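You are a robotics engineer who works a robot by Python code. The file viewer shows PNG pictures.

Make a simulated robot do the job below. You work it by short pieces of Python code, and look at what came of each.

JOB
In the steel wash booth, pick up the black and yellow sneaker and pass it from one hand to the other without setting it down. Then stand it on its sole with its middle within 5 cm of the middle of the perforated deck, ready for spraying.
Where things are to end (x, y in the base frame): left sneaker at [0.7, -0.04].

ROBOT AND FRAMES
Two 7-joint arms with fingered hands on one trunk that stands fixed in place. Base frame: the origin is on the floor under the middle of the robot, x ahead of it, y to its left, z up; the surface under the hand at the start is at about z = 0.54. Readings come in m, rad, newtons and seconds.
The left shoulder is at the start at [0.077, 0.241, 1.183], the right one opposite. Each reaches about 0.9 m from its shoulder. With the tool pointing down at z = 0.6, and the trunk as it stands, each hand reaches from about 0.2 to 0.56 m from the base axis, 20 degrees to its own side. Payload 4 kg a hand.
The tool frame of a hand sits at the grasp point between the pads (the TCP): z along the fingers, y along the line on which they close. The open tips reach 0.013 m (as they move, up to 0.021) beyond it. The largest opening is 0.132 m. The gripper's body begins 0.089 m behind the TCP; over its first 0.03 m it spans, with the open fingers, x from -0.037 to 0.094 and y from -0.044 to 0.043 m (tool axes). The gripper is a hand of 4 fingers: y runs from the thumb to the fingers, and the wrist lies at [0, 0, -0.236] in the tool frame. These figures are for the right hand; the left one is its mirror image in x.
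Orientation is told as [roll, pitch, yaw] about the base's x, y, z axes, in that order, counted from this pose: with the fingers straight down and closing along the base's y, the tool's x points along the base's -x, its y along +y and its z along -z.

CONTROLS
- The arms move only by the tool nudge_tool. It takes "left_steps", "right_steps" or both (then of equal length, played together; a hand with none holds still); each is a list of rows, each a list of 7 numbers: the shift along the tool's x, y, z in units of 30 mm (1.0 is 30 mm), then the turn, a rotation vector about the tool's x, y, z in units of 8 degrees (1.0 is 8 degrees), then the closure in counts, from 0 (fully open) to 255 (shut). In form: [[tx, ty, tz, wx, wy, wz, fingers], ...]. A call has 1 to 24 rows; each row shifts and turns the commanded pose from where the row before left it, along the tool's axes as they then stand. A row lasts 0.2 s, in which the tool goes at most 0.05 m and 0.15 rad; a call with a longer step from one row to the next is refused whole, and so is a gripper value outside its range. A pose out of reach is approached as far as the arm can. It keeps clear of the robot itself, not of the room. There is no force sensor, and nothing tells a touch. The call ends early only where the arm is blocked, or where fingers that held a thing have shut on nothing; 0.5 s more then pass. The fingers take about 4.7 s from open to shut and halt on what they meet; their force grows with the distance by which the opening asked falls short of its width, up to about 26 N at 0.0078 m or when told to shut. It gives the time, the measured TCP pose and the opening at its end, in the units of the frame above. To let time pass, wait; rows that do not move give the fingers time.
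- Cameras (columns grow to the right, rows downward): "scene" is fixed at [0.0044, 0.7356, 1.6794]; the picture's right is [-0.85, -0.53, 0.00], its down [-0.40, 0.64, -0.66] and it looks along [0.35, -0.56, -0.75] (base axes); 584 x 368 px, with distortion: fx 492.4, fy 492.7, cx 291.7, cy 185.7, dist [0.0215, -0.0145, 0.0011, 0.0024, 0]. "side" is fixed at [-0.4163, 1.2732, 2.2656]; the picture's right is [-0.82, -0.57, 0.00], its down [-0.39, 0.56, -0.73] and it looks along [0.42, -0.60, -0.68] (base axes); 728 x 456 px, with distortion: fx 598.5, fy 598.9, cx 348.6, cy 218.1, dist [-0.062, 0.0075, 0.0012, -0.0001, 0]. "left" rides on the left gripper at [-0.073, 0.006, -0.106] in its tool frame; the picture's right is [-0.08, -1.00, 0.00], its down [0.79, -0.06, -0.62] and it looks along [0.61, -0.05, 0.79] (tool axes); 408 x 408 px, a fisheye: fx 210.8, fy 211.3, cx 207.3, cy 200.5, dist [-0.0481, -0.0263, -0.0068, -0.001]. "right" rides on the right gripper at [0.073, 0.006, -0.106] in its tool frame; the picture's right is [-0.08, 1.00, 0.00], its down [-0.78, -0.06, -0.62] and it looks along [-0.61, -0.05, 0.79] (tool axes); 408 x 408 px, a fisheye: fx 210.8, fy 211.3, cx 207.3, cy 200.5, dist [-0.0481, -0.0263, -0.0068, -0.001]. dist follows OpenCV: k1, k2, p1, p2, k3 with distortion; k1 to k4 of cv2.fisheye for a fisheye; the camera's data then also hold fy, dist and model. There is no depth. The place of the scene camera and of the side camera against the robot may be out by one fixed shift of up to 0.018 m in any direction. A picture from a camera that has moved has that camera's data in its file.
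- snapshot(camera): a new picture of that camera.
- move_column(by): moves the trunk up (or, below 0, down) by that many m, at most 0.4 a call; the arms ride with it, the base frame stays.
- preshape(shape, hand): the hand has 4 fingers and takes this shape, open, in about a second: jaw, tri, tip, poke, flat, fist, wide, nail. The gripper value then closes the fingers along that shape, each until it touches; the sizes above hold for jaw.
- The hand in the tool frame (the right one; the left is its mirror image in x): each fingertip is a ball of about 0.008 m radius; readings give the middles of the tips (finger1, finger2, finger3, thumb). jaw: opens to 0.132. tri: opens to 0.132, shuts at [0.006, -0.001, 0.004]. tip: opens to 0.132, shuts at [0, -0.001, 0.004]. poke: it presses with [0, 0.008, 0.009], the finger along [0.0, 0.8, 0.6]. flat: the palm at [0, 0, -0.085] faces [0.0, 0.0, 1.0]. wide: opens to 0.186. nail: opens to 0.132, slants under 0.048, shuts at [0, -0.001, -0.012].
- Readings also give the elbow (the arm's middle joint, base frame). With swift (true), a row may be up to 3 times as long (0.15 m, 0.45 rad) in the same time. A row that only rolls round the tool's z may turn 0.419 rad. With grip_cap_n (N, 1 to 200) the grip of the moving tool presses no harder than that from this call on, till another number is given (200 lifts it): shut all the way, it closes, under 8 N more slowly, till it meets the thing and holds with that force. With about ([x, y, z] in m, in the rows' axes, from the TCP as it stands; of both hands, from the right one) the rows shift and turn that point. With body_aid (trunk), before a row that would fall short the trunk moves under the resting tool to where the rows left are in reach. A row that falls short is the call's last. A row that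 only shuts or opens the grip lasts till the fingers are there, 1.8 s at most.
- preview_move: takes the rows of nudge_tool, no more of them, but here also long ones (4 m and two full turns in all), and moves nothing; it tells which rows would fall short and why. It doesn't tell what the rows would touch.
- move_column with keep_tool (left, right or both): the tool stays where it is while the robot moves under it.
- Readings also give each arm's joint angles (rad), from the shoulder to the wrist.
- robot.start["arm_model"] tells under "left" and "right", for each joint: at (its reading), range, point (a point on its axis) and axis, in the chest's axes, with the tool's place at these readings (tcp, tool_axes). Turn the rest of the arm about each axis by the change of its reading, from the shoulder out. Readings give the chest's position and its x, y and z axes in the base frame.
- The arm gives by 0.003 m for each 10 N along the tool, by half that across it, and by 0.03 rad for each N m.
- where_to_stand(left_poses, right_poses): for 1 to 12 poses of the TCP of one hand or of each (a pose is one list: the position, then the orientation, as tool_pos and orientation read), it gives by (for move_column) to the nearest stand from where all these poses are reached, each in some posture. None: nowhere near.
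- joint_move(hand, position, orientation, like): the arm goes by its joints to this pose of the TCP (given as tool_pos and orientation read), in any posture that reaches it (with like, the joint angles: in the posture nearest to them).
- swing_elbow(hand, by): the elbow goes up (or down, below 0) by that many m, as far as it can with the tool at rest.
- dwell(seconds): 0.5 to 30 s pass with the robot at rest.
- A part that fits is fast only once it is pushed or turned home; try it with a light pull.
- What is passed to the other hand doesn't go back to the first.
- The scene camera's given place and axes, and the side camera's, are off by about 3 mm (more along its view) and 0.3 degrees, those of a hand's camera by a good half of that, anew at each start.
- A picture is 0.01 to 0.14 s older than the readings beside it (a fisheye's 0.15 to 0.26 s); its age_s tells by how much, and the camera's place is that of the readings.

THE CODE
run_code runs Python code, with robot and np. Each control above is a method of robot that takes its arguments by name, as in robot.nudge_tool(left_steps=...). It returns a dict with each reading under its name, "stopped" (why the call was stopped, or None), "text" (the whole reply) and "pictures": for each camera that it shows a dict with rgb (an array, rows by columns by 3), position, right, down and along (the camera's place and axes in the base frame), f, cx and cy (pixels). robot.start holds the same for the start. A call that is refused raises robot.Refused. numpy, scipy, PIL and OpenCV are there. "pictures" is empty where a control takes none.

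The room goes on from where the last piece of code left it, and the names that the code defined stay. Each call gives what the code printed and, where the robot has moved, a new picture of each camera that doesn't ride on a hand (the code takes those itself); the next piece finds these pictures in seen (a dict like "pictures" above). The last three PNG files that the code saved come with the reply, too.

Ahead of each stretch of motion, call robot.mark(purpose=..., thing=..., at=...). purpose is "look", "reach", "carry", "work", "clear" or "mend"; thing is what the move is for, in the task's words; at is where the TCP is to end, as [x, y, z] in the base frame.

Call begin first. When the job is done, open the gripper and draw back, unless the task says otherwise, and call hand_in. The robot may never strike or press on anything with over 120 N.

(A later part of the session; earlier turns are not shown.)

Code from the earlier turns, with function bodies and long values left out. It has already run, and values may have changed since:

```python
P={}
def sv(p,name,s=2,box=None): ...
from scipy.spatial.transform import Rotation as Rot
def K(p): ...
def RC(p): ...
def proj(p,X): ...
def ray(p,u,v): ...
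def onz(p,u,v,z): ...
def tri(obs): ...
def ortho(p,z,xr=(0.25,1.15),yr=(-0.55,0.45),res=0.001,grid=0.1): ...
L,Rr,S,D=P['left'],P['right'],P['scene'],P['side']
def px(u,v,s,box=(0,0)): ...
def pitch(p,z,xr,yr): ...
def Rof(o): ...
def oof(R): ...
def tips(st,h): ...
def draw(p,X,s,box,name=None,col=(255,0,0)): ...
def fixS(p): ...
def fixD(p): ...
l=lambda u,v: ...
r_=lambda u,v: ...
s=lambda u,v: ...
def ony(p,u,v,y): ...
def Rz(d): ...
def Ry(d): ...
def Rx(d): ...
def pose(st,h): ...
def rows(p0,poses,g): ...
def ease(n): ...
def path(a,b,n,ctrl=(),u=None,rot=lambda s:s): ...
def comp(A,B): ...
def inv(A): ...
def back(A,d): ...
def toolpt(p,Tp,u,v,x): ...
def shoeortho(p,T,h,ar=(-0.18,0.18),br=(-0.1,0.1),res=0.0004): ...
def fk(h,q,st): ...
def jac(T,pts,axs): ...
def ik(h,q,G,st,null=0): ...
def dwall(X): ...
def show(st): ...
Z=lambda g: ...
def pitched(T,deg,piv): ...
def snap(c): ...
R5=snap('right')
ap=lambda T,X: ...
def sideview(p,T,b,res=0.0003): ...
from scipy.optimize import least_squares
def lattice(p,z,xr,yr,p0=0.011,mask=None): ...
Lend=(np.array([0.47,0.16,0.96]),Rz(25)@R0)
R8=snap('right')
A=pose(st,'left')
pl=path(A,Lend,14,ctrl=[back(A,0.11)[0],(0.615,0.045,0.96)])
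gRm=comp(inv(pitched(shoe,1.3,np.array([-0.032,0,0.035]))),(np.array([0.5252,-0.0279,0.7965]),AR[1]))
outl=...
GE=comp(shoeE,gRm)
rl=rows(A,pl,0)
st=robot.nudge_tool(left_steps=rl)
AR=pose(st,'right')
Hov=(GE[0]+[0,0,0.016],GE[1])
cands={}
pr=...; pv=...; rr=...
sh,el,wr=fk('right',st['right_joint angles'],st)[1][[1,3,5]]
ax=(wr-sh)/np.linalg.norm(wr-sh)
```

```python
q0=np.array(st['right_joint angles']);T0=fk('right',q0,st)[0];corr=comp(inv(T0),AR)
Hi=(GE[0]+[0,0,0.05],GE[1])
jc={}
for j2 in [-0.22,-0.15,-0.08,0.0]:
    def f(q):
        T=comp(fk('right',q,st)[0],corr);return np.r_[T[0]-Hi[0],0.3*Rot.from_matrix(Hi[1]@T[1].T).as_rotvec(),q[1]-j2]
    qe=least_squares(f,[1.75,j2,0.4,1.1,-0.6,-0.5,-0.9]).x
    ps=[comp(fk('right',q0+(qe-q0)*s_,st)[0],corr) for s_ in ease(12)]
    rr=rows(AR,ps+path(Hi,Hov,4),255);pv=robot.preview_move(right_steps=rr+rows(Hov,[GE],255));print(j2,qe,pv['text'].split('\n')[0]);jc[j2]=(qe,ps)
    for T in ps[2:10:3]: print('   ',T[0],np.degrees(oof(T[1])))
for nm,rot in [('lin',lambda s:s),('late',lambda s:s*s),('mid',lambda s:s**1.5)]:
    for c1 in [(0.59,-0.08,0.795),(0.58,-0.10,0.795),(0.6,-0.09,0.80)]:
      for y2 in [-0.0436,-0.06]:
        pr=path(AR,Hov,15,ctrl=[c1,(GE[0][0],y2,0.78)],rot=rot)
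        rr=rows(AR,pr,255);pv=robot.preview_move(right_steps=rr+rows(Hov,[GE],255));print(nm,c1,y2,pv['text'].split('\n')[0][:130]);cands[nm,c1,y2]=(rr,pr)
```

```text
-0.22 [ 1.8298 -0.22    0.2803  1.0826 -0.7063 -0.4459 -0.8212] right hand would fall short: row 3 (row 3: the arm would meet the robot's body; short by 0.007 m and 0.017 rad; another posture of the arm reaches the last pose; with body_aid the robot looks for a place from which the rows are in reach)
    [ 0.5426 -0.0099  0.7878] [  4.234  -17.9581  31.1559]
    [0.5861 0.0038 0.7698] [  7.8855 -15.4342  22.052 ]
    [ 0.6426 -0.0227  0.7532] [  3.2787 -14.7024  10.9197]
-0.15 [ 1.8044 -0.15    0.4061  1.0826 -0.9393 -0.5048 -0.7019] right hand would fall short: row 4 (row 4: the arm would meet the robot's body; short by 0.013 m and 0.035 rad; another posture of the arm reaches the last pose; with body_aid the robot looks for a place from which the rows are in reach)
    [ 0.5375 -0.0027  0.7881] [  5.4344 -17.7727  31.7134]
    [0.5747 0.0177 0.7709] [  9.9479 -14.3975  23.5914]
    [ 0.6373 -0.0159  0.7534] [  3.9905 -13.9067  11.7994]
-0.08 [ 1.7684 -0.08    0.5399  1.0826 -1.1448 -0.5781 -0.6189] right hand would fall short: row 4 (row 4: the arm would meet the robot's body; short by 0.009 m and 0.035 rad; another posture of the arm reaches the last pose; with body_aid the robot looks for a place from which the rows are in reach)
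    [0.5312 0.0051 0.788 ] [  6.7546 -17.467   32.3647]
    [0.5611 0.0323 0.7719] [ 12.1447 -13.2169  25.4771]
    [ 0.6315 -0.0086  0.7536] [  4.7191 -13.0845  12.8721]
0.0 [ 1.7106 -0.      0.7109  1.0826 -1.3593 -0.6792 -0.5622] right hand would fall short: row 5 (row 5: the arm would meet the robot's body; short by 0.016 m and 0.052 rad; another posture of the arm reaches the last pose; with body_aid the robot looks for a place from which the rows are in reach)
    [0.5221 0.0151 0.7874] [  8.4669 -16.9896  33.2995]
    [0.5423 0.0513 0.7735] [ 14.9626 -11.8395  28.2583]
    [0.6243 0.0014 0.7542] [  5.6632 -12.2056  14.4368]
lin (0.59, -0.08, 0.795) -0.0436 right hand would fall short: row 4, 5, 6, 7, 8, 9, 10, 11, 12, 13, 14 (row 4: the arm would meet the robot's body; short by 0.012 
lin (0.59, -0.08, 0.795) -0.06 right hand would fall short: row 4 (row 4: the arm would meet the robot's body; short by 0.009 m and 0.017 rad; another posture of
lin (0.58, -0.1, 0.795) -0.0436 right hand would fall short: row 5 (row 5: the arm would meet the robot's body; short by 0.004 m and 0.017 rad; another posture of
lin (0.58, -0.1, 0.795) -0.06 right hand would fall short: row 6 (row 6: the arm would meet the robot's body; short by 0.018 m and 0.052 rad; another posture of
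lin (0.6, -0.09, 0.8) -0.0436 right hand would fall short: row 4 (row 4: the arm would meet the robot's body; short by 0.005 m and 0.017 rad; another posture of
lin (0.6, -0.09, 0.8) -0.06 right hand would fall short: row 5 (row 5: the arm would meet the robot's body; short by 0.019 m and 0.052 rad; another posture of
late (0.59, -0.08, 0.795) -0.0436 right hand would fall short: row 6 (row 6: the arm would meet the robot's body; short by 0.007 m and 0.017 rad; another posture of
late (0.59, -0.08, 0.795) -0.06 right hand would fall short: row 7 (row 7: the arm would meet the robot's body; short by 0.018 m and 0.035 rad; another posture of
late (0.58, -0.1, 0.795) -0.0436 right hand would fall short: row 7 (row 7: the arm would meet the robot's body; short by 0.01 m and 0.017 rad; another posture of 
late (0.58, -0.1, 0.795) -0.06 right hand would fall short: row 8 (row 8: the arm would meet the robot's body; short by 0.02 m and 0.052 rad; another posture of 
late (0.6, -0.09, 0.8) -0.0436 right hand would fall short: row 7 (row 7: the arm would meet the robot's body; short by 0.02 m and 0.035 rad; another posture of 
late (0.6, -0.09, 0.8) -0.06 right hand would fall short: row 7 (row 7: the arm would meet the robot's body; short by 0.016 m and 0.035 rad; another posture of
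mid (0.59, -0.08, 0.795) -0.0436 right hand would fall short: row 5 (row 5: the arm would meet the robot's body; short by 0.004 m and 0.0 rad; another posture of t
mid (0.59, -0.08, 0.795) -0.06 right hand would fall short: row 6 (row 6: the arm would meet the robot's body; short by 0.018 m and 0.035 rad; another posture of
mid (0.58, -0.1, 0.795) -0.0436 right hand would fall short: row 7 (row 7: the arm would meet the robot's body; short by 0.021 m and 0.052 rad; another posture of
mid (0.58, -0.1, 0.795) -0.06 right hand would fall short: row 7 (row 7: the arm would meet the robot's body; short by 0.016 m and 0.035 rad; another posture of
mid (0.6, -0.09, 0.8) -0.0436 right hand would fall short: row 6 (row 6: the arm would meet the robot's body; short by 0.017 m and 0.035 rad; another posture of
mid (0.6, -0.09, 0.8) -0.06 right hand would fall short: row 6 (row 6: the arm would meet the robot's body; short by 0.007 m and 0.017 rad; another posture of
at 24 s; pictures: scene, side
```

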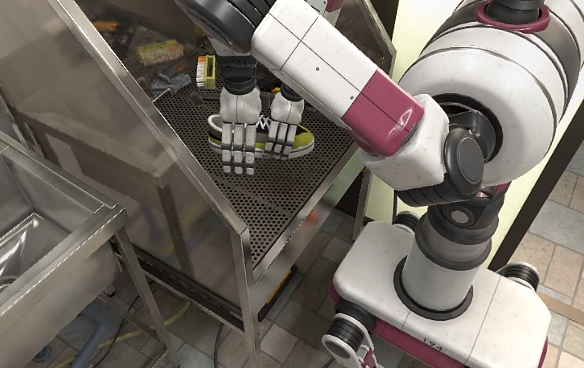

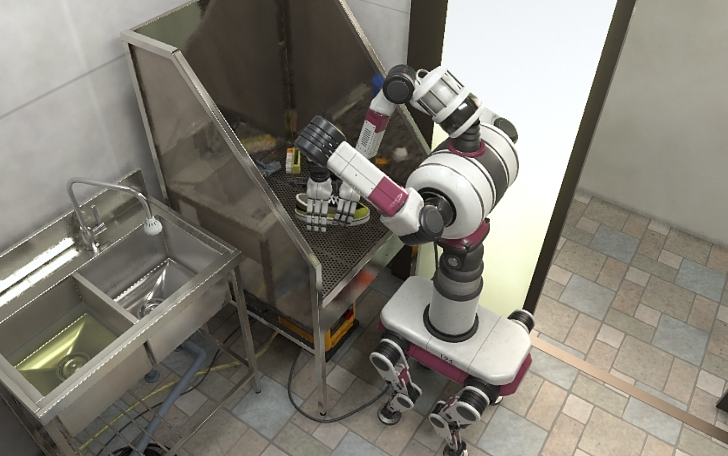

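```python
import time,itertools
def mk(dy,roll,pit,n=15,pw=1.0,dz=0.0):
    pr=path(AR,Hov,n,ctrl=[(0.595,-0.04+dy,0.795+dz),(GE[0][0],GE[0][1],0.78)],rot=lambda s:s**pw)
    out=[]
    for T,s_ in zip(pr,ease(n)):
        b=6.75*s_*(1-s_)**2;out.append((T[0],Rx(roll*b)@Ry(pit*b)@T[1]))
    return out
t0=time.time();good=[]
for dy,roll,pit in itertools.product([0,-0.02,-0.04],[-4,0,3,6,9],[-5,0,5]):
    pr=mk(dy,roll,pit);rr=rows(AR,pr,255);pv=robot.preview_move(right_steps=rr+rows(Hov,[GE],255));tx=pv['text'].split('\n')[0]
    print(dy,roll,pit,tx.replace('right hand would fall short','').split(';')[0][:100])
    if time.time()-t0>100: break
```

```text
0 -4 -5 : row 4, 5, 6, 7, 8, 9, 10, 11, 12 (row 4: the arm would meet the robot's body
0 -4 0 : row 2, 3, 4, 5, 6, 7, 8, 9, 10, 11, 12, 13, 14 (row 2: the arm would meet the robot's body
0 -4 5 : row 2, 3, 4, 5, 6, 7, 8 (row 2: the arm would meet the robot's body
0 0 -5 : row 6, 7, 8, 9, 10, 11, 12, 13 (row 6: the arm would meet the robot's body
0 0 0 : row 3, 4, 5, 6, 7, 8, 9, 10, 11, 12, 13 (row 3: the arm would meet the robot's body
0 0 5 : row 2, 3, 4, 5, 6, 7, 8, 9, 10, 11, 12, 13, 14 (row 2: the arm would meet the robot's body
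0 3 -5 : row 7, 8, 9, 10, 11, 12, 13, 14 (row 7: the arm would meet the robot's body
0 3 0 : row 5 (row 5: the arm would meet the robot's body
0 3 5 : row 3 (row 3: the arm would meet the robot's body
0 6 -5 : row 8 (row 8: the arm would meet the robot's body
0 6 0 : row 7 (row 7: the arm would meet the robot's body
0 6 5 : row 7 (row 7: the arm would meet the robot's body
0 9 -5 : row 9 (row 9: the arm would meet the robot's body
0 9 0 : row 8 (row 8: the arm would meet the robot's body
0 9 5 : row 8 (row 8: the arm would meet the robot's body
-0.02 -4 -5 : row 4, 5, 6, 7, 8, 9, 10, 11, 12, 13 (row 4: the arm would meet the robot's body
-0.02 -4 0 : row 2, 3, 4, 5, 6, 7, 8, 9, 10, 11, 12, 13, 14 (row 2: the arm would meet the robot's body
-0.02 -4 5 : row 2, 3, 4, 5, 6, 7, 8, 9 (row 2: the arm would meet the robot's body
-0.02 0 -5 : row 6, 7, 8, 9, 10, 11, 12, 13 (row 6: the arm would meet the robot's body
-0.02 0 0 : row 2, 3, 4, 5, 6, 7, 8, 9, 10, 11, 12, 13, 14 (row 2: the arm would meet the robot's body
-0.02 0 5 : row 2, 3, 4, 5, 6, 7, 8, 9, 10, 11, 12, 13, 14 (row 2: the arm would meet the robot's body
-0.02 3 -5 : row 7, 8, 9, 10, 11, 12, 13, 14, 16 (row 7: the arm would meet the robot's body
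-0.02 3 0 : row 6 (row 6: the arm would meet the robot's body
-0.02 3 5 : row 5 (row 5: the arm would meet the robot's body
-0.02 6 -5 : row 8 (row 8: the arm would meet the robot's body
-0.02 6 0 : row 8 (row 8: the arm would meet the robot's body
-0.02 6 5 : row 7 (row 7: the arm would meet the robot's body
-0.02 9 -5 : row 9 (row 9: the arm would meet the robot's body
-0.02 9 0 : row 9 (row 9: the arm would meet the robot's body
-0.02 9 5 : row 8 (row 8: the arm would meet the robot's body
-0.04 -4 -5 : row 4, 5, 6, 7, 8, 9, 10, 11, 12, 13 (row 4: the arm would meet the robot's body
-0.04 -4 0 : row 2, 3, 4, 5, 6, 7, 8, 9, 10, 11, 12, 13, 14 (row 2: the arm would meet the robot's body
-0.04 -4 5 : row 2, 3, 4, 5, 6, 7, 8, 9, 10 (row 2: the arm would meet the robot's body
-0.04 0 -5 : row 6, 7, 8, 9, 10, 11, 12, 13, 14 (row 6: the arm would meet the robot's body
-0.04 0 0 : row 4, 5, 6, 7, 8, 9, 10, 11, 12, 13, 14 (row 4: the arm would meet the robot's body
-0.04 0 5 : row 2, 3, 4, 5, 6, 7, 8, 9, 10, 11, 12, 13, 14 (row 2: the arm would meet the robot's body
-0.04 3 -5 : row 8 (row 8: the arm would meet the robot's body
-0.04 3 0 : row 7 (row 7: the arm would meet the robot's body
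-0.04 3 5 : row 6 (row 6: the arm would meet the robot's body
-0.04 6 -5 : row 9 (row 9: the arm would meet the robot's body
-0.04 6 0 : row 8 (row 8: the arm would meet the robot's body
-0.04 6 5 : row 8 (row 8: the arm would meet the robot's body
-0.04 9 -5 : row 9 (row 9: the arm would meet the robot's body
-0.04 9 0 : row 9 (row 9: the arm would meet the robot's body
-0.04 9 5 : row 9 (row 9: the arm would meet the robot's body
at 24 s; pictures: scene, side
```

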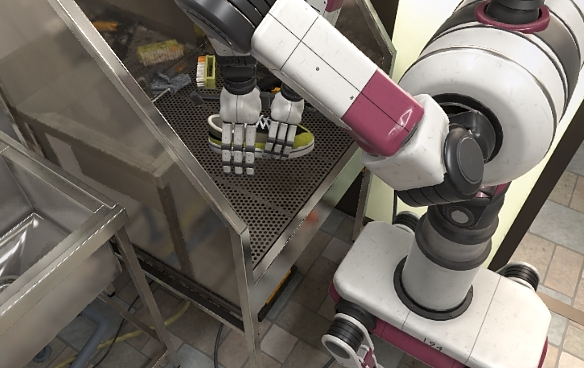

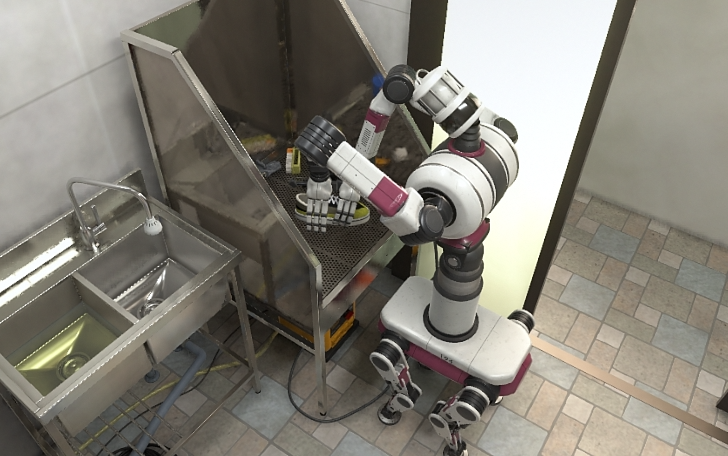

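```python
Hi=(GE[0]+[0,0,0.06],GE[1]);j2=-0.18
qe=least_squares(f,[1.75,j2,0.4,1.1,-0.6,-0.5,-0.9]).x;print(qe,fk('right',qe,st)[1][3],ik('right',qe,GE,st))
for s_ in np.linspace(0,1,9):
    T=comp(fk('right',q0+(qe-q0)*s_,st)[0],corr);Sh=comp(T,inv(gRm));W=ap(Sh,np.c_[outl,np.full(len(outl),0.014)])
    print(T[0],'heel',W[7],'min z',W[:,2].min().round(3),'max y',W[:,1].max().round(3))
sv(Rr,'a.png',9,(335,165,408,280));sv(R5,'b.png',8,(135,195,300,295))
```

```text
[ 1.8446 -0.18    0.3506  1.1058 -0.8271 -0.4789 -0.7541] [ 0.4126 -0.17    1.2123] [ 1.6663 -0.1967  0.3251  0.9329 -0.8441 -0.4667 -0.7819]
[ 0.5256 -0.0284  0.7948] heel [0.664  0.0688 0.7726] min z 0.767 max y 0.077
[ 0.5377 -0.0091  0.7901] heel [0.6783 0.0851 0.7686] min z 0.76 max y 0.094
[0.5501 0.0038 0.7853] heel [0.6933 0.0935 0.7622] min z 0.753 max y 0.104
[0.5638 0.0102 0.7803] heel [0.7101 0.0939 0.754 ] min z 0.747 max y 0.106
[0.5797 0.0105 0.7749] heel [0.7297 0.0859 0.7451] min z 0.741 max y 0.1
[0.5982 0.0048 0.7695] heel [0.7525 0.0695 0.7368] min z 0.734 max y 0.086
[ 0.6196 -0.0063  0.7647] heel [0.7788 0.0447 0.731 ] min z 0.729 max y 0.064
[ 0.6439 -0.0226  0.7611] heel [0.8078 0.012  0.7294] min z 0.729 max y 0.034
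[ 0.6706 -0.0436  0.7597] heel [ 0.8385 -0.0281  0.734 ] min z 0.734 max y 0.008
at 24 s; pictures: a.png, b.png
```

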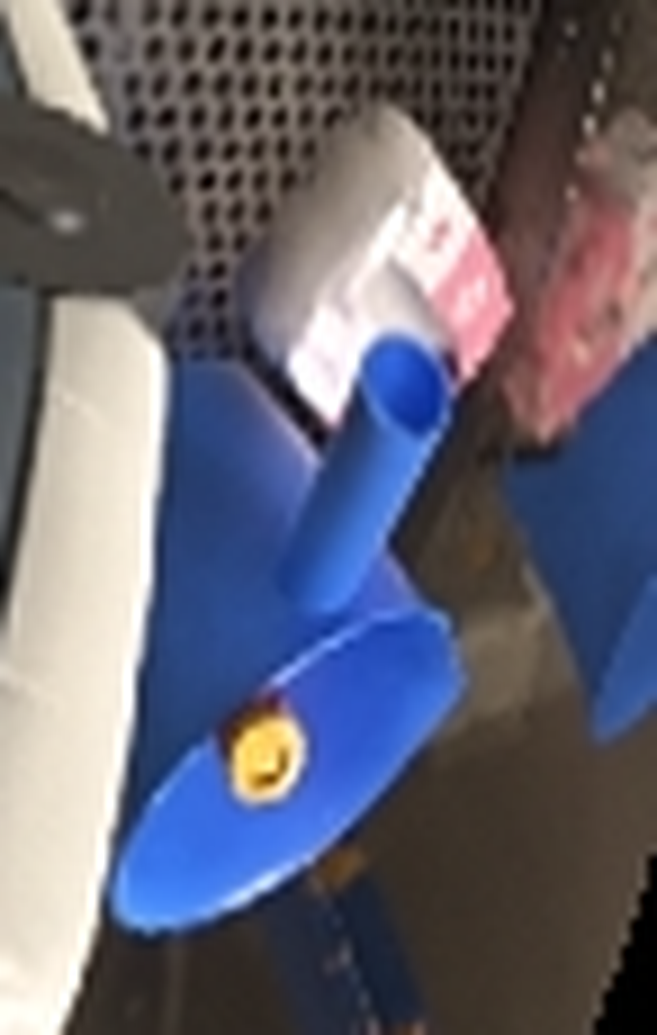

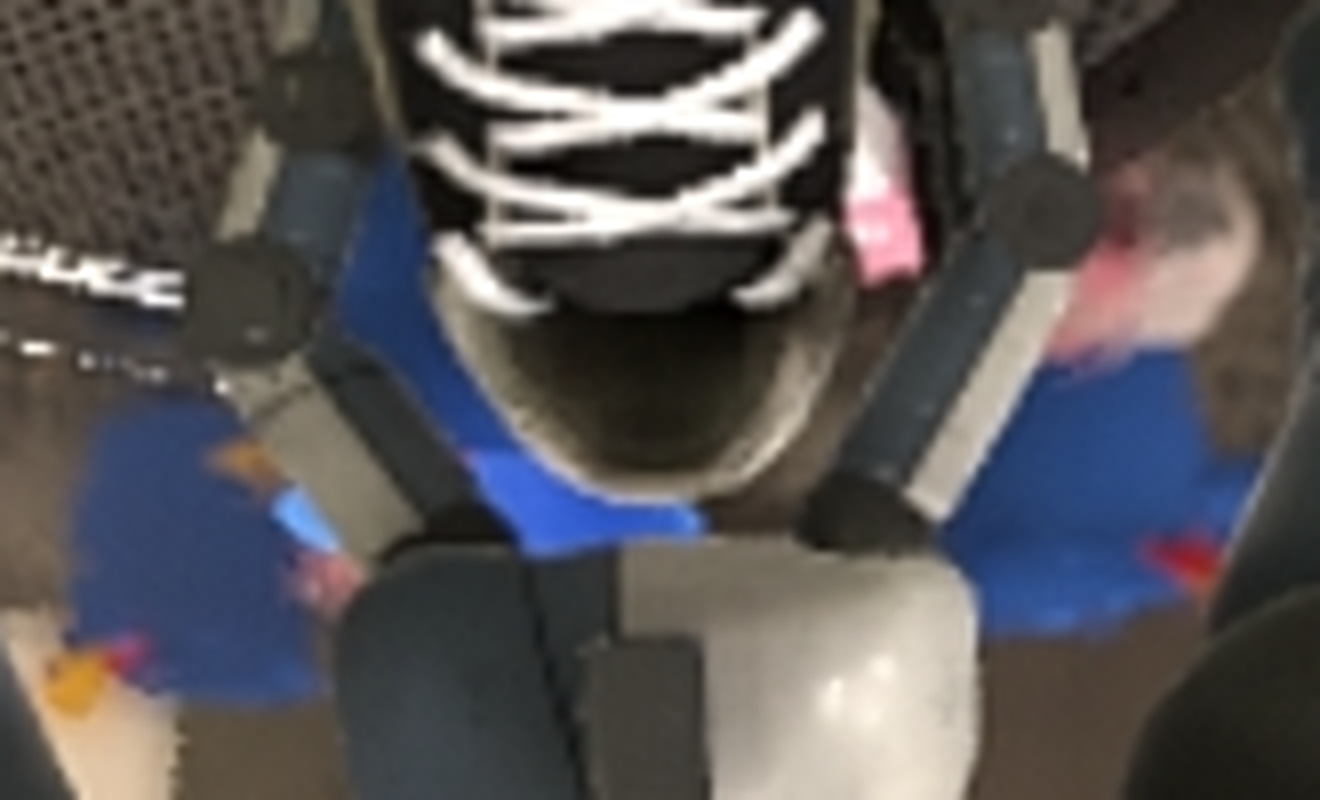

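```python
ra=lambda u,v:(Rr,*px(u,v,9,(335,165)));rb=lambda u,v:(R5,*px(u,v,8,(135,195)))
for uv in [(440,618),(462,675)]: print(tri([ra(*uv),rb(700,520)]))
print('pink',tri([ra(510,305),rb(918,268)]))
for z in [0.77,0.79,0.81,0.83]:
    a=onz(*ra(450,630),z);b=onz(*ra(122,915),z);n=np.cross(a-b,[0,0,1]);d=ray(*ra(405,383));t=(a-Rr['position'])@n/(d@n)
    print(z,a,b,'spout',Rr['position']+t*d)
print('base',onz(*ra(230,362),0.674),onz(*ra(170,360),0.674))
R9=snap('right');L9=snap('left');sv(R9,'a.png',2.5);sv(R9,'b.png',8,(115,225,300,320));sv(P['side'],'c.png',6,(200,60,420,200))
```

```text
(array([0.8465, 0.2033, 0.7947]), [np.float64(0.009200883369755603), np.float64(0.00920094033341406)])
(array([0.8692, 0.2242, 0.7946]), [np.float64(0.0005381883074119972), np.float64(0.0005367134851400959)])
pink (array([0.7921, 0.2689, 0.7168]), [np.float64(0.002018888110238604), np.float64(0.0020183666021639916)])
0.77 [0.878  0.2428 0.77  ] [0.991  0.1389 0.77  ] spout [0.852  0.2667 0.6803]
0.79 [0.8495 0.2049 0.79  ] [0.9537 0.1092 0.79  ] spout [0.8256 0.2269 0.7074]
0.81 [0.8211 0.1671 0.81  ] [0.9163 0.0795 0.81  ] spout [0.7992 0.1872 0.7344]
0.83 [0.7926 0.1292 0.83  ] [0.879  0.0498 0.83  ] spout [0.7728 0.1475 0.7615]
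base [0.838 0.163 0.674] [0.8344 0.1327 0.674 ]
at 24 s; pictures: a.png, b.png, c.png
```

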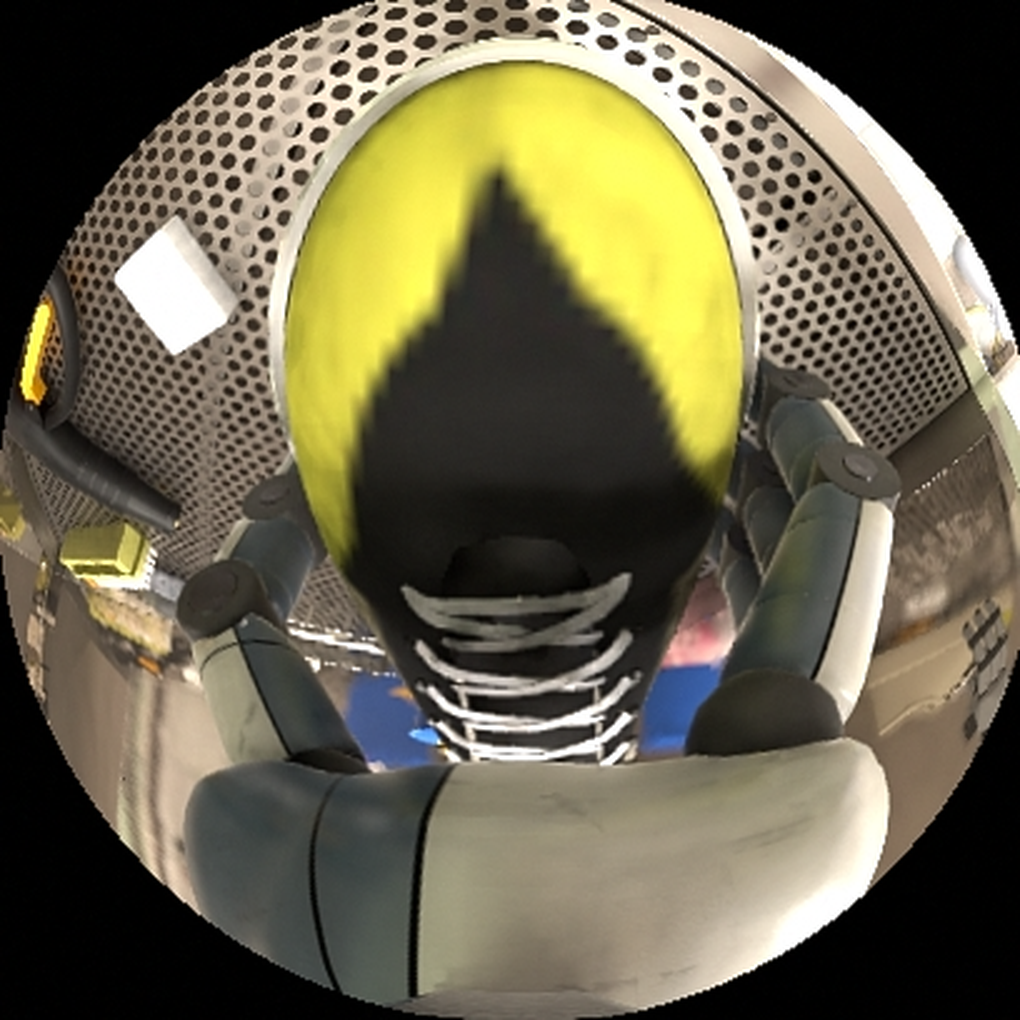

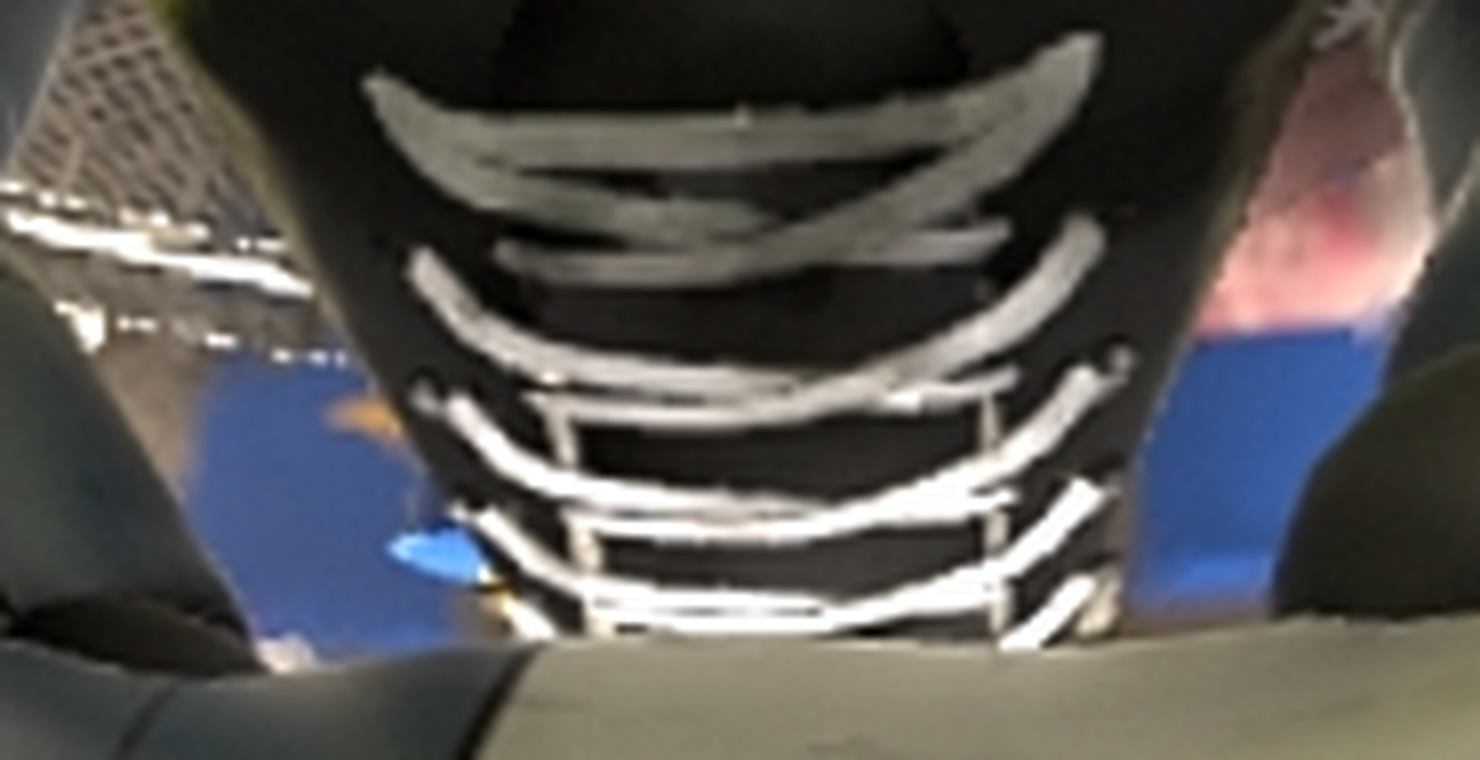

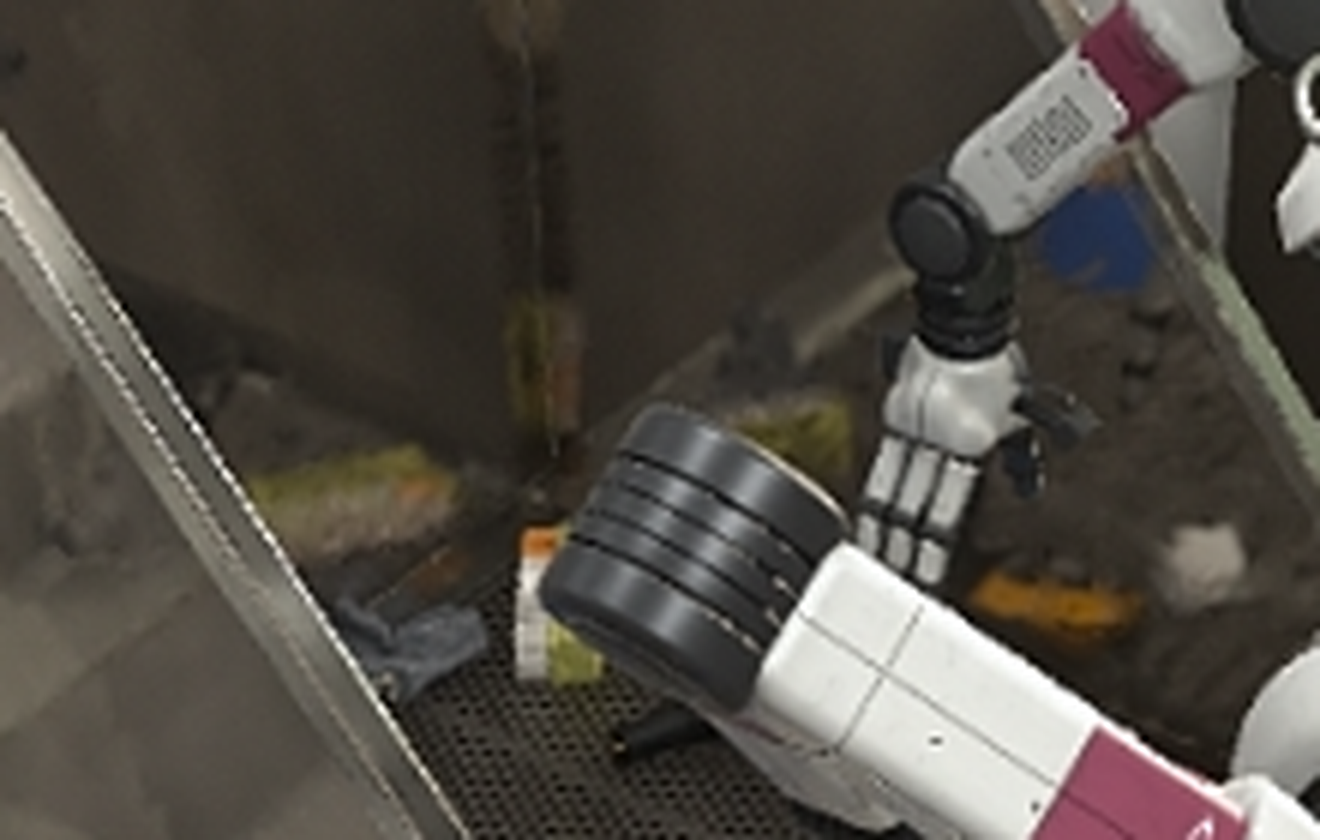

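```python
def info(ps):
    W=np.vstack([ap(comp(T,inv(gRm)),np.c_[outl,np.full(len(outl),0.014)]) for T in ps]);Pz=np.array([T[0] for T in ps]);O_=np.degrees([oof(T[1]) for T in ps])
    return 'tcp y %.3f..%.3f roll %.1f..%.1f pitch %.1f..%.1f minz %.3f dspout %.3f'%(Pz[:,1].min(),Pz[:,1].max(),O_[:,0].min(),O_[:,0].max(),O_[:,1].min(),O_[:,1].max(),W[:,2].min(),np.hypot(W[:,0]-.745,W[:,1]-.105).min())
for j2 in [-0.22,-0.15,-0.05]:
    qe=least_squares(f,[1.75,j2,0.4,1.1,-0.6,-0.5,-0.9]).x
    for pw in [1.5,2,3]:
        ps=[]
        for s_ in ease(14):
            q=q0+(qe-q0)*s_;d=(qe[4]-q0[4])*(s_**pw-s_);q[4]+=d;q[6]-=d;ps.append(comp(fk('right',q,st)[0],corr))
        rr=rows(AR,ps+path(Hi,Hov,4),255);pv=robot.preview_move(right_steps=rr+rows(Hov,[GE],255))
        print(j2,pw,info(ps),pv['text'].split('\n')[0].replace('right hand would fall short','').split('; another')[0]);jc[j2,pw]=(qe,ps)
for dy,roll,pit in itertools.product([-0.06,-0.09,-0.12],[-7,-5,-3,-1.5],[0,4]):
    pr=mk(dy,roll,pit);rr=rows(AR,pr,255);pv=robot.preview_move(right_steps=rr+rows(Hov,[GE],255));tx=pv['text'].split('\n')[0]
    print(dy,roll,pit,tx.replace('right hand would fall short','').split(';')[0][:100])
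```

```text
-0.22 1.5 tcp y -0.044..0.010 roll -0.1..9.7 pitch -18.0..-13.8 minz 0.727 dspout 0.023 : row 4 (row 4: the arm would meet the robot's body; short by 0.01 m and 0.035 rad
-0.22 2 tcp y -0.044..0.016 roll -0.1..11.0 pitch -18.0..-13.3 minz 0.726 dspout 0.018 : row 5 (row 5: the arm would meet the robot's body; short by 0.015 m and 0.052 rad
-0.22 3 tcp y -0.044..0.023 roll -0.1..13.3 pitch -18.1..-12.7 minz 0.723 dspout 0.010 : row 8 (row 8: the arm would meet the robot's body; short by 0.006 m and 0.035 rad
-0.15 1.5 tcp y -0.044..0.026 roll -0.1..12.4 pitch -17.9..-12.3 minz 0.724 dspout 0.014 : row 5 (row 5: the arm would meet the robot's body; short by 0.006 m and 0.017 rad
-0.15 2 tcp y -0.044..0.033 roll -0.1..14.2 pitch -17.9..-11.6 minz 0.721 dspout 0.016 : row 6 (row 6: the arm would meet the robot's body; short by 0.013 m and 0.052 rad
-0.15 3 tcp y -0.044..0.043 roll -0.1..17.2 pitch -17.9..-10.7 minz 0.718 dspout 0.005 : row 8 (row 8: the arm would meet the robot's body; short by 0.008 m and 0.035 rad
-0.05 1.5 tcp y -0.044..0.050 roll -0.1..16.7 pitch -17.8..-9.9 minz 0.718 dspout 0.015 : row 7 (row 7: the arm would meet the robot's body; short by 0.011 m and 0.052 rad
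-0.05 2 tcp y -0.044..0.061 roll -0.1..19.4 pitch -17.8..-9.0 minz 0.716 dspout 0.020 : row 7 (row 7: the arm would meet the robot's body; short by 0.006 m and 0.035 rad
-0.05 3 tcp y -0.044..0.075 roll -0.1..23.8 pitch -17.8..-7.7 minz 0.711 dspout 0.018 : row 9 (row 9: the arm would meet the robot's body; short by 0.018 m and 0.07 rad
-0.06 -7 0 : row 1, 2, 3, 4, 5, 6, 7, 8, 9, 10, 11, 12, 13, 14 (row 1: the arm would meet the robot's body
-0.06 -7 4 : row 1, 2, 3, 4, 5, 6, 7, 8, 13 (row 1: the arm would meet the robot's body
-0.06 -5 0 : row 1, 2, 3, 4, 5, 6, 7, 8, 9, 10, 11, 12, 13, 14 (row 1: the arm would meet the robot's body
-0.06 -5 4 : row 1, 2, 3, 4, 5, 6, 7, 8, 9, 10, 11, 12, 13 (row 1: the arm would meet the robot's body
-0.06 -3 0 : row 3, 4, 5, 6, 7, 8, 9, 10, 11, 12, 13 (row 3: the arm would meet the robot's body
-0.06 -3 4 : row 1, 2, 3, 4, 5, 6, 7, 8, 9, 10, 11, 12, 13, 14 (row 1: the arm would meet the robot's body
-0.06 -1.5 0 : row 3, 4, 5, 6, 7, 8, 9, 10, 11, 12, 13, 14 (row 3: the arm would meet the robot's body
-0.06 -1.5 4 : row 1, 2, 3, 4, 5, 6, 7, 8, 9, 10, 11, 12, 13, 14 (row 1: the arm would meet the robot's body
-0.09 -7 0 : row 1, 2, 3, 4, 5, 6, 7, 8, 9, 10, 11, 12, 13, 14 (row 1: the arm would meet the robot's body
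-0.09 -7 4 : row 1, 2, 3, 4, 5, 6, 7, 8, 9, 10, 11, 12, 13 (row 1: the arm would meet the robot's body
-0.09 -5 0 : row 3, 4, 5, 6, 7, 8, 9, 10, 11, 12 (row 3: the arm would meet the robot's body
-0.09 -5 4 : row 1, 2, 3, 4, 5, 6, 7, 8, 9, 10, 11, 12, 13, 14 (row 1: the arm would meet the robot's body
-0.09 -3 0 : row 3, 4, 5, 6, 7, 8, 9, 10, 11, 12, 13 (row 3: the arm would meet the robot's body
-0.09 -3 4 : row 1, 2, 3, 4, 5, 6, 7, 8, 9, 10, 11, 12, 13, 14 (row 1: the arm would meet the robot's body
-0.09 -1.5 0 : row 5 (row 5: the arm would meet the robot's body
-0.09 -1.5 4 : row 2, 3, 4, 5, 6, 7, 8, 9, 10, 11, 12, 13, 14 (row 2: the arm would meet the robot's body
-0.12 -7 0 : row 2, 3, 4, 5, 6, 7, 8, 9, 10, 11, 12, 13 (row 2: the arm would meet the robot's body
-0.12 -7 4 : row 1, 2, 3, 4, 5, 6, 7, 8, 9, 10, 11, 12, 13 (row 1: the arm would meet the robot's body
-0.12 -5 0 : row 3, 4, 5, 6, 7, 8, 9, 10, 11, 12, 13 (row 3: the arm would meet the robot's body
-0.12 -5 4 : row 2, 3, 4, 5, 6, 7, 8, 9, 10 (row 2: the arm would meet the robot's body
-0.12 -3 0 : row 5 (row 5: the arm would meet the robot's body
-0.12 -3 4 : row 2, 3, 4, 5, 6, 7, 8, 9, 10, 11, 12, 13, 14 (row 2: the arm would meet the robot's body
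-0.12 -1.5 0 : row 6 (row 6: the arm would meet the robot's body
-0.12 -1.5 4 : row 5 (row 5: the arm would meet the robot's body
at 24 s; pictures: scene, side
```

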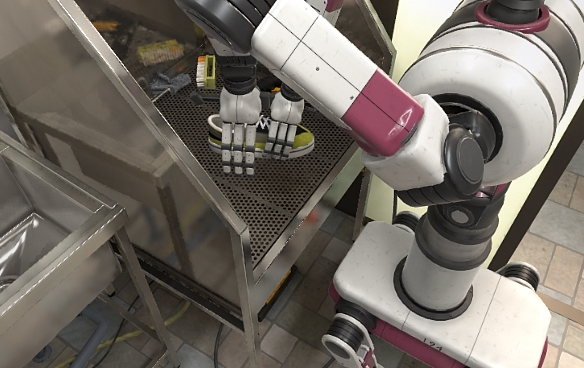

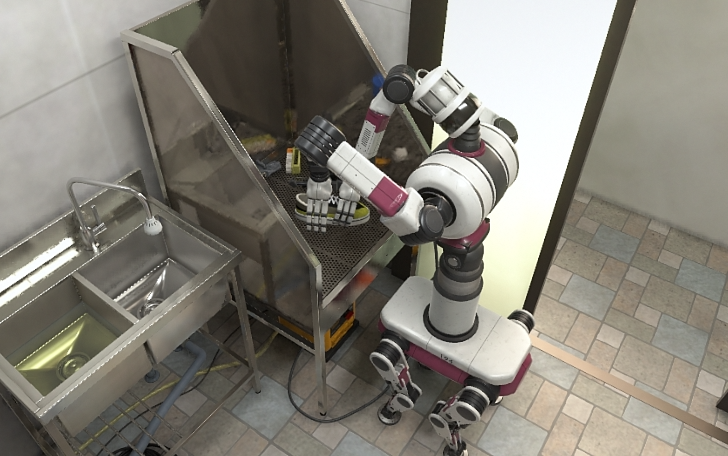

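```python
def qfor(G_,j2):
    def f(q):
        T=comp(fk('right',q,st)[0],corr);return np.r_[T[0]-G_[0],0.3*Rot.from_matrix(G_[1]@T[1].T).as_rotvec(),q[1]-j2]
    return least_squares(f,[2.0,j2,0.4,1.5,-0.9,-0.3,-0.7]).x
for mid in [(0.57,-0.045,0.79),(0.585,-0.045,0.79),(0.60,-0.045,0.785)]:
  for j2 in [-0.2,-0.15,-0.1]:
    M=(np.array(mid),GE[1]);qm=qfor(M,j2)
    ps=[comp(fk('right',q0+(qm-q0)*s_,st)[0],corr) for s_ in np.linspace(0,1,15)]
    print(mid,j2,qm,info(ps),'| end',ik('right',qm,GE,st)[[1,4,5]])
```

```text
(0.57, -0.045, 0.79) -0.2 [ 2.0981 -0.2     0.3644  1.6393 -1.3659 -0.3184 -0.0548] tcp y -0.045..-0.013 roll -0.1..7.0 pitch -17.8..-10.1 minz 0.741 dspout 0.088 | end [-0.0976 -1.179  -0.567 ]
(0.57, -0.045, 0.79) -0.15 [ 2.0773 -0.15    0.4154  1.6393 -1.4427 -0.3757 -0.0265] tcp y -0.045..-0.010 roll -0.1..8.1 pitch -17.8..-8.7 minz 0.736 dspout 0.089 | end [-0.0841 -1.2212 -0.5831]
(0.57, -0.045, 0.79) -0.1 [ 2.0535 -0.1     0.4683  1.6393 -1.5074 -0.435  -0.0121] tcp y -0.045..-0.007 roll -0.1..9.2 pitch -17.8..-7.3 minz 0.731 dspout 0.089 | end [-0.0705 -1.2632 -0.5998]
(0.585, -0.045, 0.79) -0.2 [ 2.0807 -0.2     0.3538  1.5794 -1.2391 -0.3233 -0.195 ] tcp y -0.045..-0.012 roll -0.1..7.1 pitch -17.8..-11.0 minz 0.744 dspout 0.084 | end [-0.1136 -1.128  -0.5487]
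(0.585, -0.045, 0.79) -0.15 [ 2.0604 -0.15    0.4078  1.5794 -1.3366 -0.379  -0.148 ] tcp y -0.045..-0.008 roll -0.1..8.2 pitch -17.8..-9.6 minz 0.739 dspout 0.088 | end [-0.0948 -1.1876 -0.5702]
(0.585, -0.045, 0.79) -0.1 [ 2.0369 -0.1     0.4637  1.5794 -1.4177 -0.4372 -0.1192] tcp y -0.045..-0.004 roll -0.1..9.4 pitch -17.8..-8.2 minz 0.734 dspout 0.089 | end [-0.0777 -1.241  -0.5908]
(0.6, -0.045, 0.785) -0.2 [ 2.0477 -0.2     0.3428  1.5088 -1.1356 -0.334  -0.3159] tcp y -0.045..-0.009 roll -0.1..7.2 pitch -17.8..-11.7 minz 0.743 dspout 0.074 | end [-0.131  -1.0714 -0.5297]
(0.6, -0.045, 0.785) -0.15 [ 2.0279 -0.15    0.4006  1.5088 -1.2495 -0.3877 -0.2555] tcp y -0.045..-0.005 roll -0.1..8.4 pitch -17.8..-10.4 minz 0.739 dspout 0.078 | end [-0.1068 -1.1498 -0.5564]
(0.6, -0.045, 0.785) -0.1 [ 2.0048 -0.1     0.4605  1.5088 -1.3446 -0.4447 -0.2159] tcp y -0.045..-0.001 roll -0.1..9.6 pitch -17.8..-9.1 minz 0.734 dspout 0.082 | end [-0.0855 -1.2167 -0.5813]
at 24 s; pictures: none, as the robot has not moved
```

```python
M=(np.array([0.585,-0.045,0.79]),GE[1]);qm=qfor(M,-0.17)
robot.mark(purpose='carry',thing='black and yellow sneaker',at=GE[0].tolist())
st=robot.joint_move(hand='right',position=M[0].tolist(),orientation=oof(M[1]).tolist(),like=qm.tolist());show(st)
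AR=pose(st,'right')
pr=path(AR,Hov,11,ctrl=[(0.668,-0.0436,0.785)]);rr=rows(AR,pr,255)
print(robot.preview_move(right_steps=rr+rows(Hov,[GE,back(GE,0.05),back(GE,0.12)],255))['text'])
R10=snap('right');S10=snap('scene');sv(np.hstack([R9['rgb'],R10['rgb']]),'b.png',2);sv(S10,'c.png',6,(140,60,320,210))
```

```text
Traceback (most recent call last):
  File "code32", line 3, in <module>
    st=robot.joint_move(hand='right',position=M[0].tolist(),orientation=oof(M[1]).tolist(),like=qm.tolist());show(st)
Refused: it found no way there; nothing moved
at 24 s; pictures: scene, side
```

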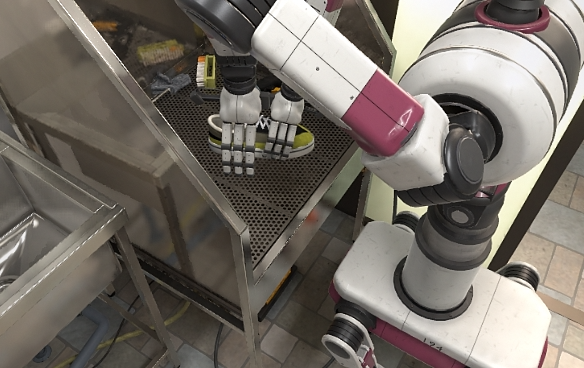

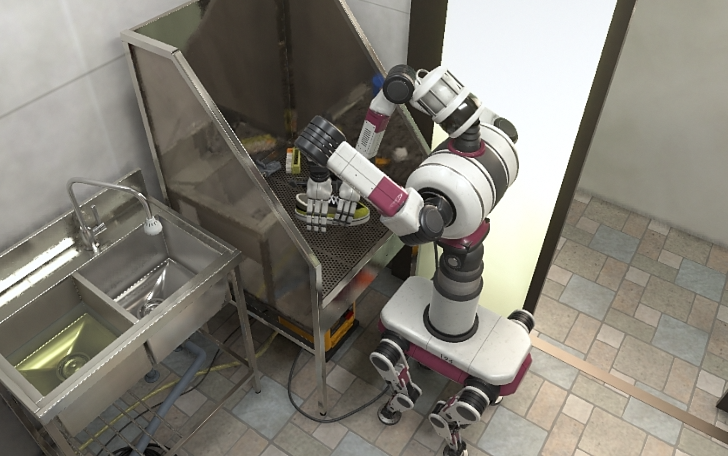

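```python
AR=pose(st,'right')
for mid in [(0.60,-0.045,0.785),(0.63,-0.045,0.775),(0.66,-0.045,0.765)]:
  for roll in [4,6,8,10]:
    M=(np.array(mid),Rx(roll)@GE[1]);ps=path(AR,M,11);q=q0.copy();mn=0
    for T in ps: q=ik('right',q,comp(T,inv(corr)),st);mn=min(mn,q[1])
    sh,el,wr=fk('right',q,st)[1][[1,3,5]];ax=(wr-sh)/np.linalg.norm(wr-sh);up=np.array([0,0,1])-ax*ax[2];up/=np.linalg.norm(up);e=el-sh
    print(mid,roll,q,round(mn,3),'swivel',np.degrees(np.arctan2(np.cross(ax,up)@e,up@e)).round(1),robot.preview_move(right_steps=rows(AR,ps,255))['text'].split('\n')[0][:70])
```

```text
(0.6, -0.045, 0.785) 4 [ 2.1052 -0.453   0.0231  1.5347  0.7722 -0.1729 -1.9466] -0.453 swivel -9.8 right hand would fall short: row 4, 5, 6, 7, 8, 9, 10 (row 4: the arm 
(0.6, -0.045, 0.785) 6 [ 2.1021 -0.3921  0.0688  1.546   0.7585 -0.1434 -1.9808] -0.392 swivel -5.8 right hand would fall short: row 4, 5, 6, 7, 8, 9, 10 (row 4: the arm 
(0.6, -0.045, 0.785) 8 [ 2.0961 -0.331   0.1129  1.5561  0.7418 -0.1162 -2.0128] -0.331 swivel -1.8 right hand would fall short: row 4, 6, 7, 8, 9, 10 (row 4: the arm wou
(0.6, -0.045, 0.785) 10 [ 2.0875 -0.2703  0.1555  1.5652  0.7227 -0.0916 -2.0425] -0.282 swivel 2.2 every row is in reach
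(0.63, -0.045, 0.775) 4 [ 2.0202 -0.4756 -0.0744  1.3831  0.7505 -0.2669 -1.8925] -0.476 swivel -13.7 right hand would fall short: row 3, 4, 5, 6, 7, 8, 9, 10 (row 3: the a
(0.63, -0.045, 0.775) 6 [ 2.0228 -0.4218 -0.0251  1.3948  0.7431 -0.2407 -1.9303] -0.422 swivel -9.9 right hand would fall short: row 2, 4, 5, 6, 7, 8, 9, 10 (row 2: the a
(0.63, -0.045, 0.775) 8 [ 2.0224 -0.3669  0.0231  1.4053  0.7328 -0.2162 -1.9664] -0.367 swivel -6.1 right hand would fall short: row 3, 5, 6, 7, 8, 9, 10 (row 3: the arm 
(0.63, -0.045, 0.775) 10 [ 2.019  -0.3116  0.0699  1.4146  0.7199 -0.1938 -2.0004] -0.312 swivel -2.3 right hand would fall short: row 5 (row 5: the arm would meet the robo
(0.66, -0.045, 0.765) 4 [ 1.9214 -0.4836 -0.1757  1.2112  0.7177 -0.3632 -1.8231] -0.484 swivel -17.3 right hand would fall short: row 3, 4, 5, 6, 7, 8, 9, 10 (row 3: the a
(0.66, -0.045, 0.765) 6 [ 1.9288 -0.4381 -0.1242  1.2238  0.7163 -0.3401 -1.8634] -0.438 swivel -13.8 right hand would fall short: row 3, 4, 5, 6, 7, 8, 9, 10 (row 3: the a
(0.66, -0.045, 0.765) 8 [ 1.9332 -0.3911 -0.0734  1.2351  0.7122 -0.3186 -1.9024] -0.391 swivel -10.3 right hand would fall short: row 3, 4, 5, 6, 7, 8, 9, 10 (row 3: the a
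(0.66, -0.045, 0.765) 10 [ 1.9348 -0.3428 -0.0235  1.245   0.7054 -0.2987 -1.9398] -0.343 swivel -6.6 right hand would fall short: row 4, 5, 6, 7, 8, 9, 10 (row 4: the arm
at 24 s; pictures: scene, side
```

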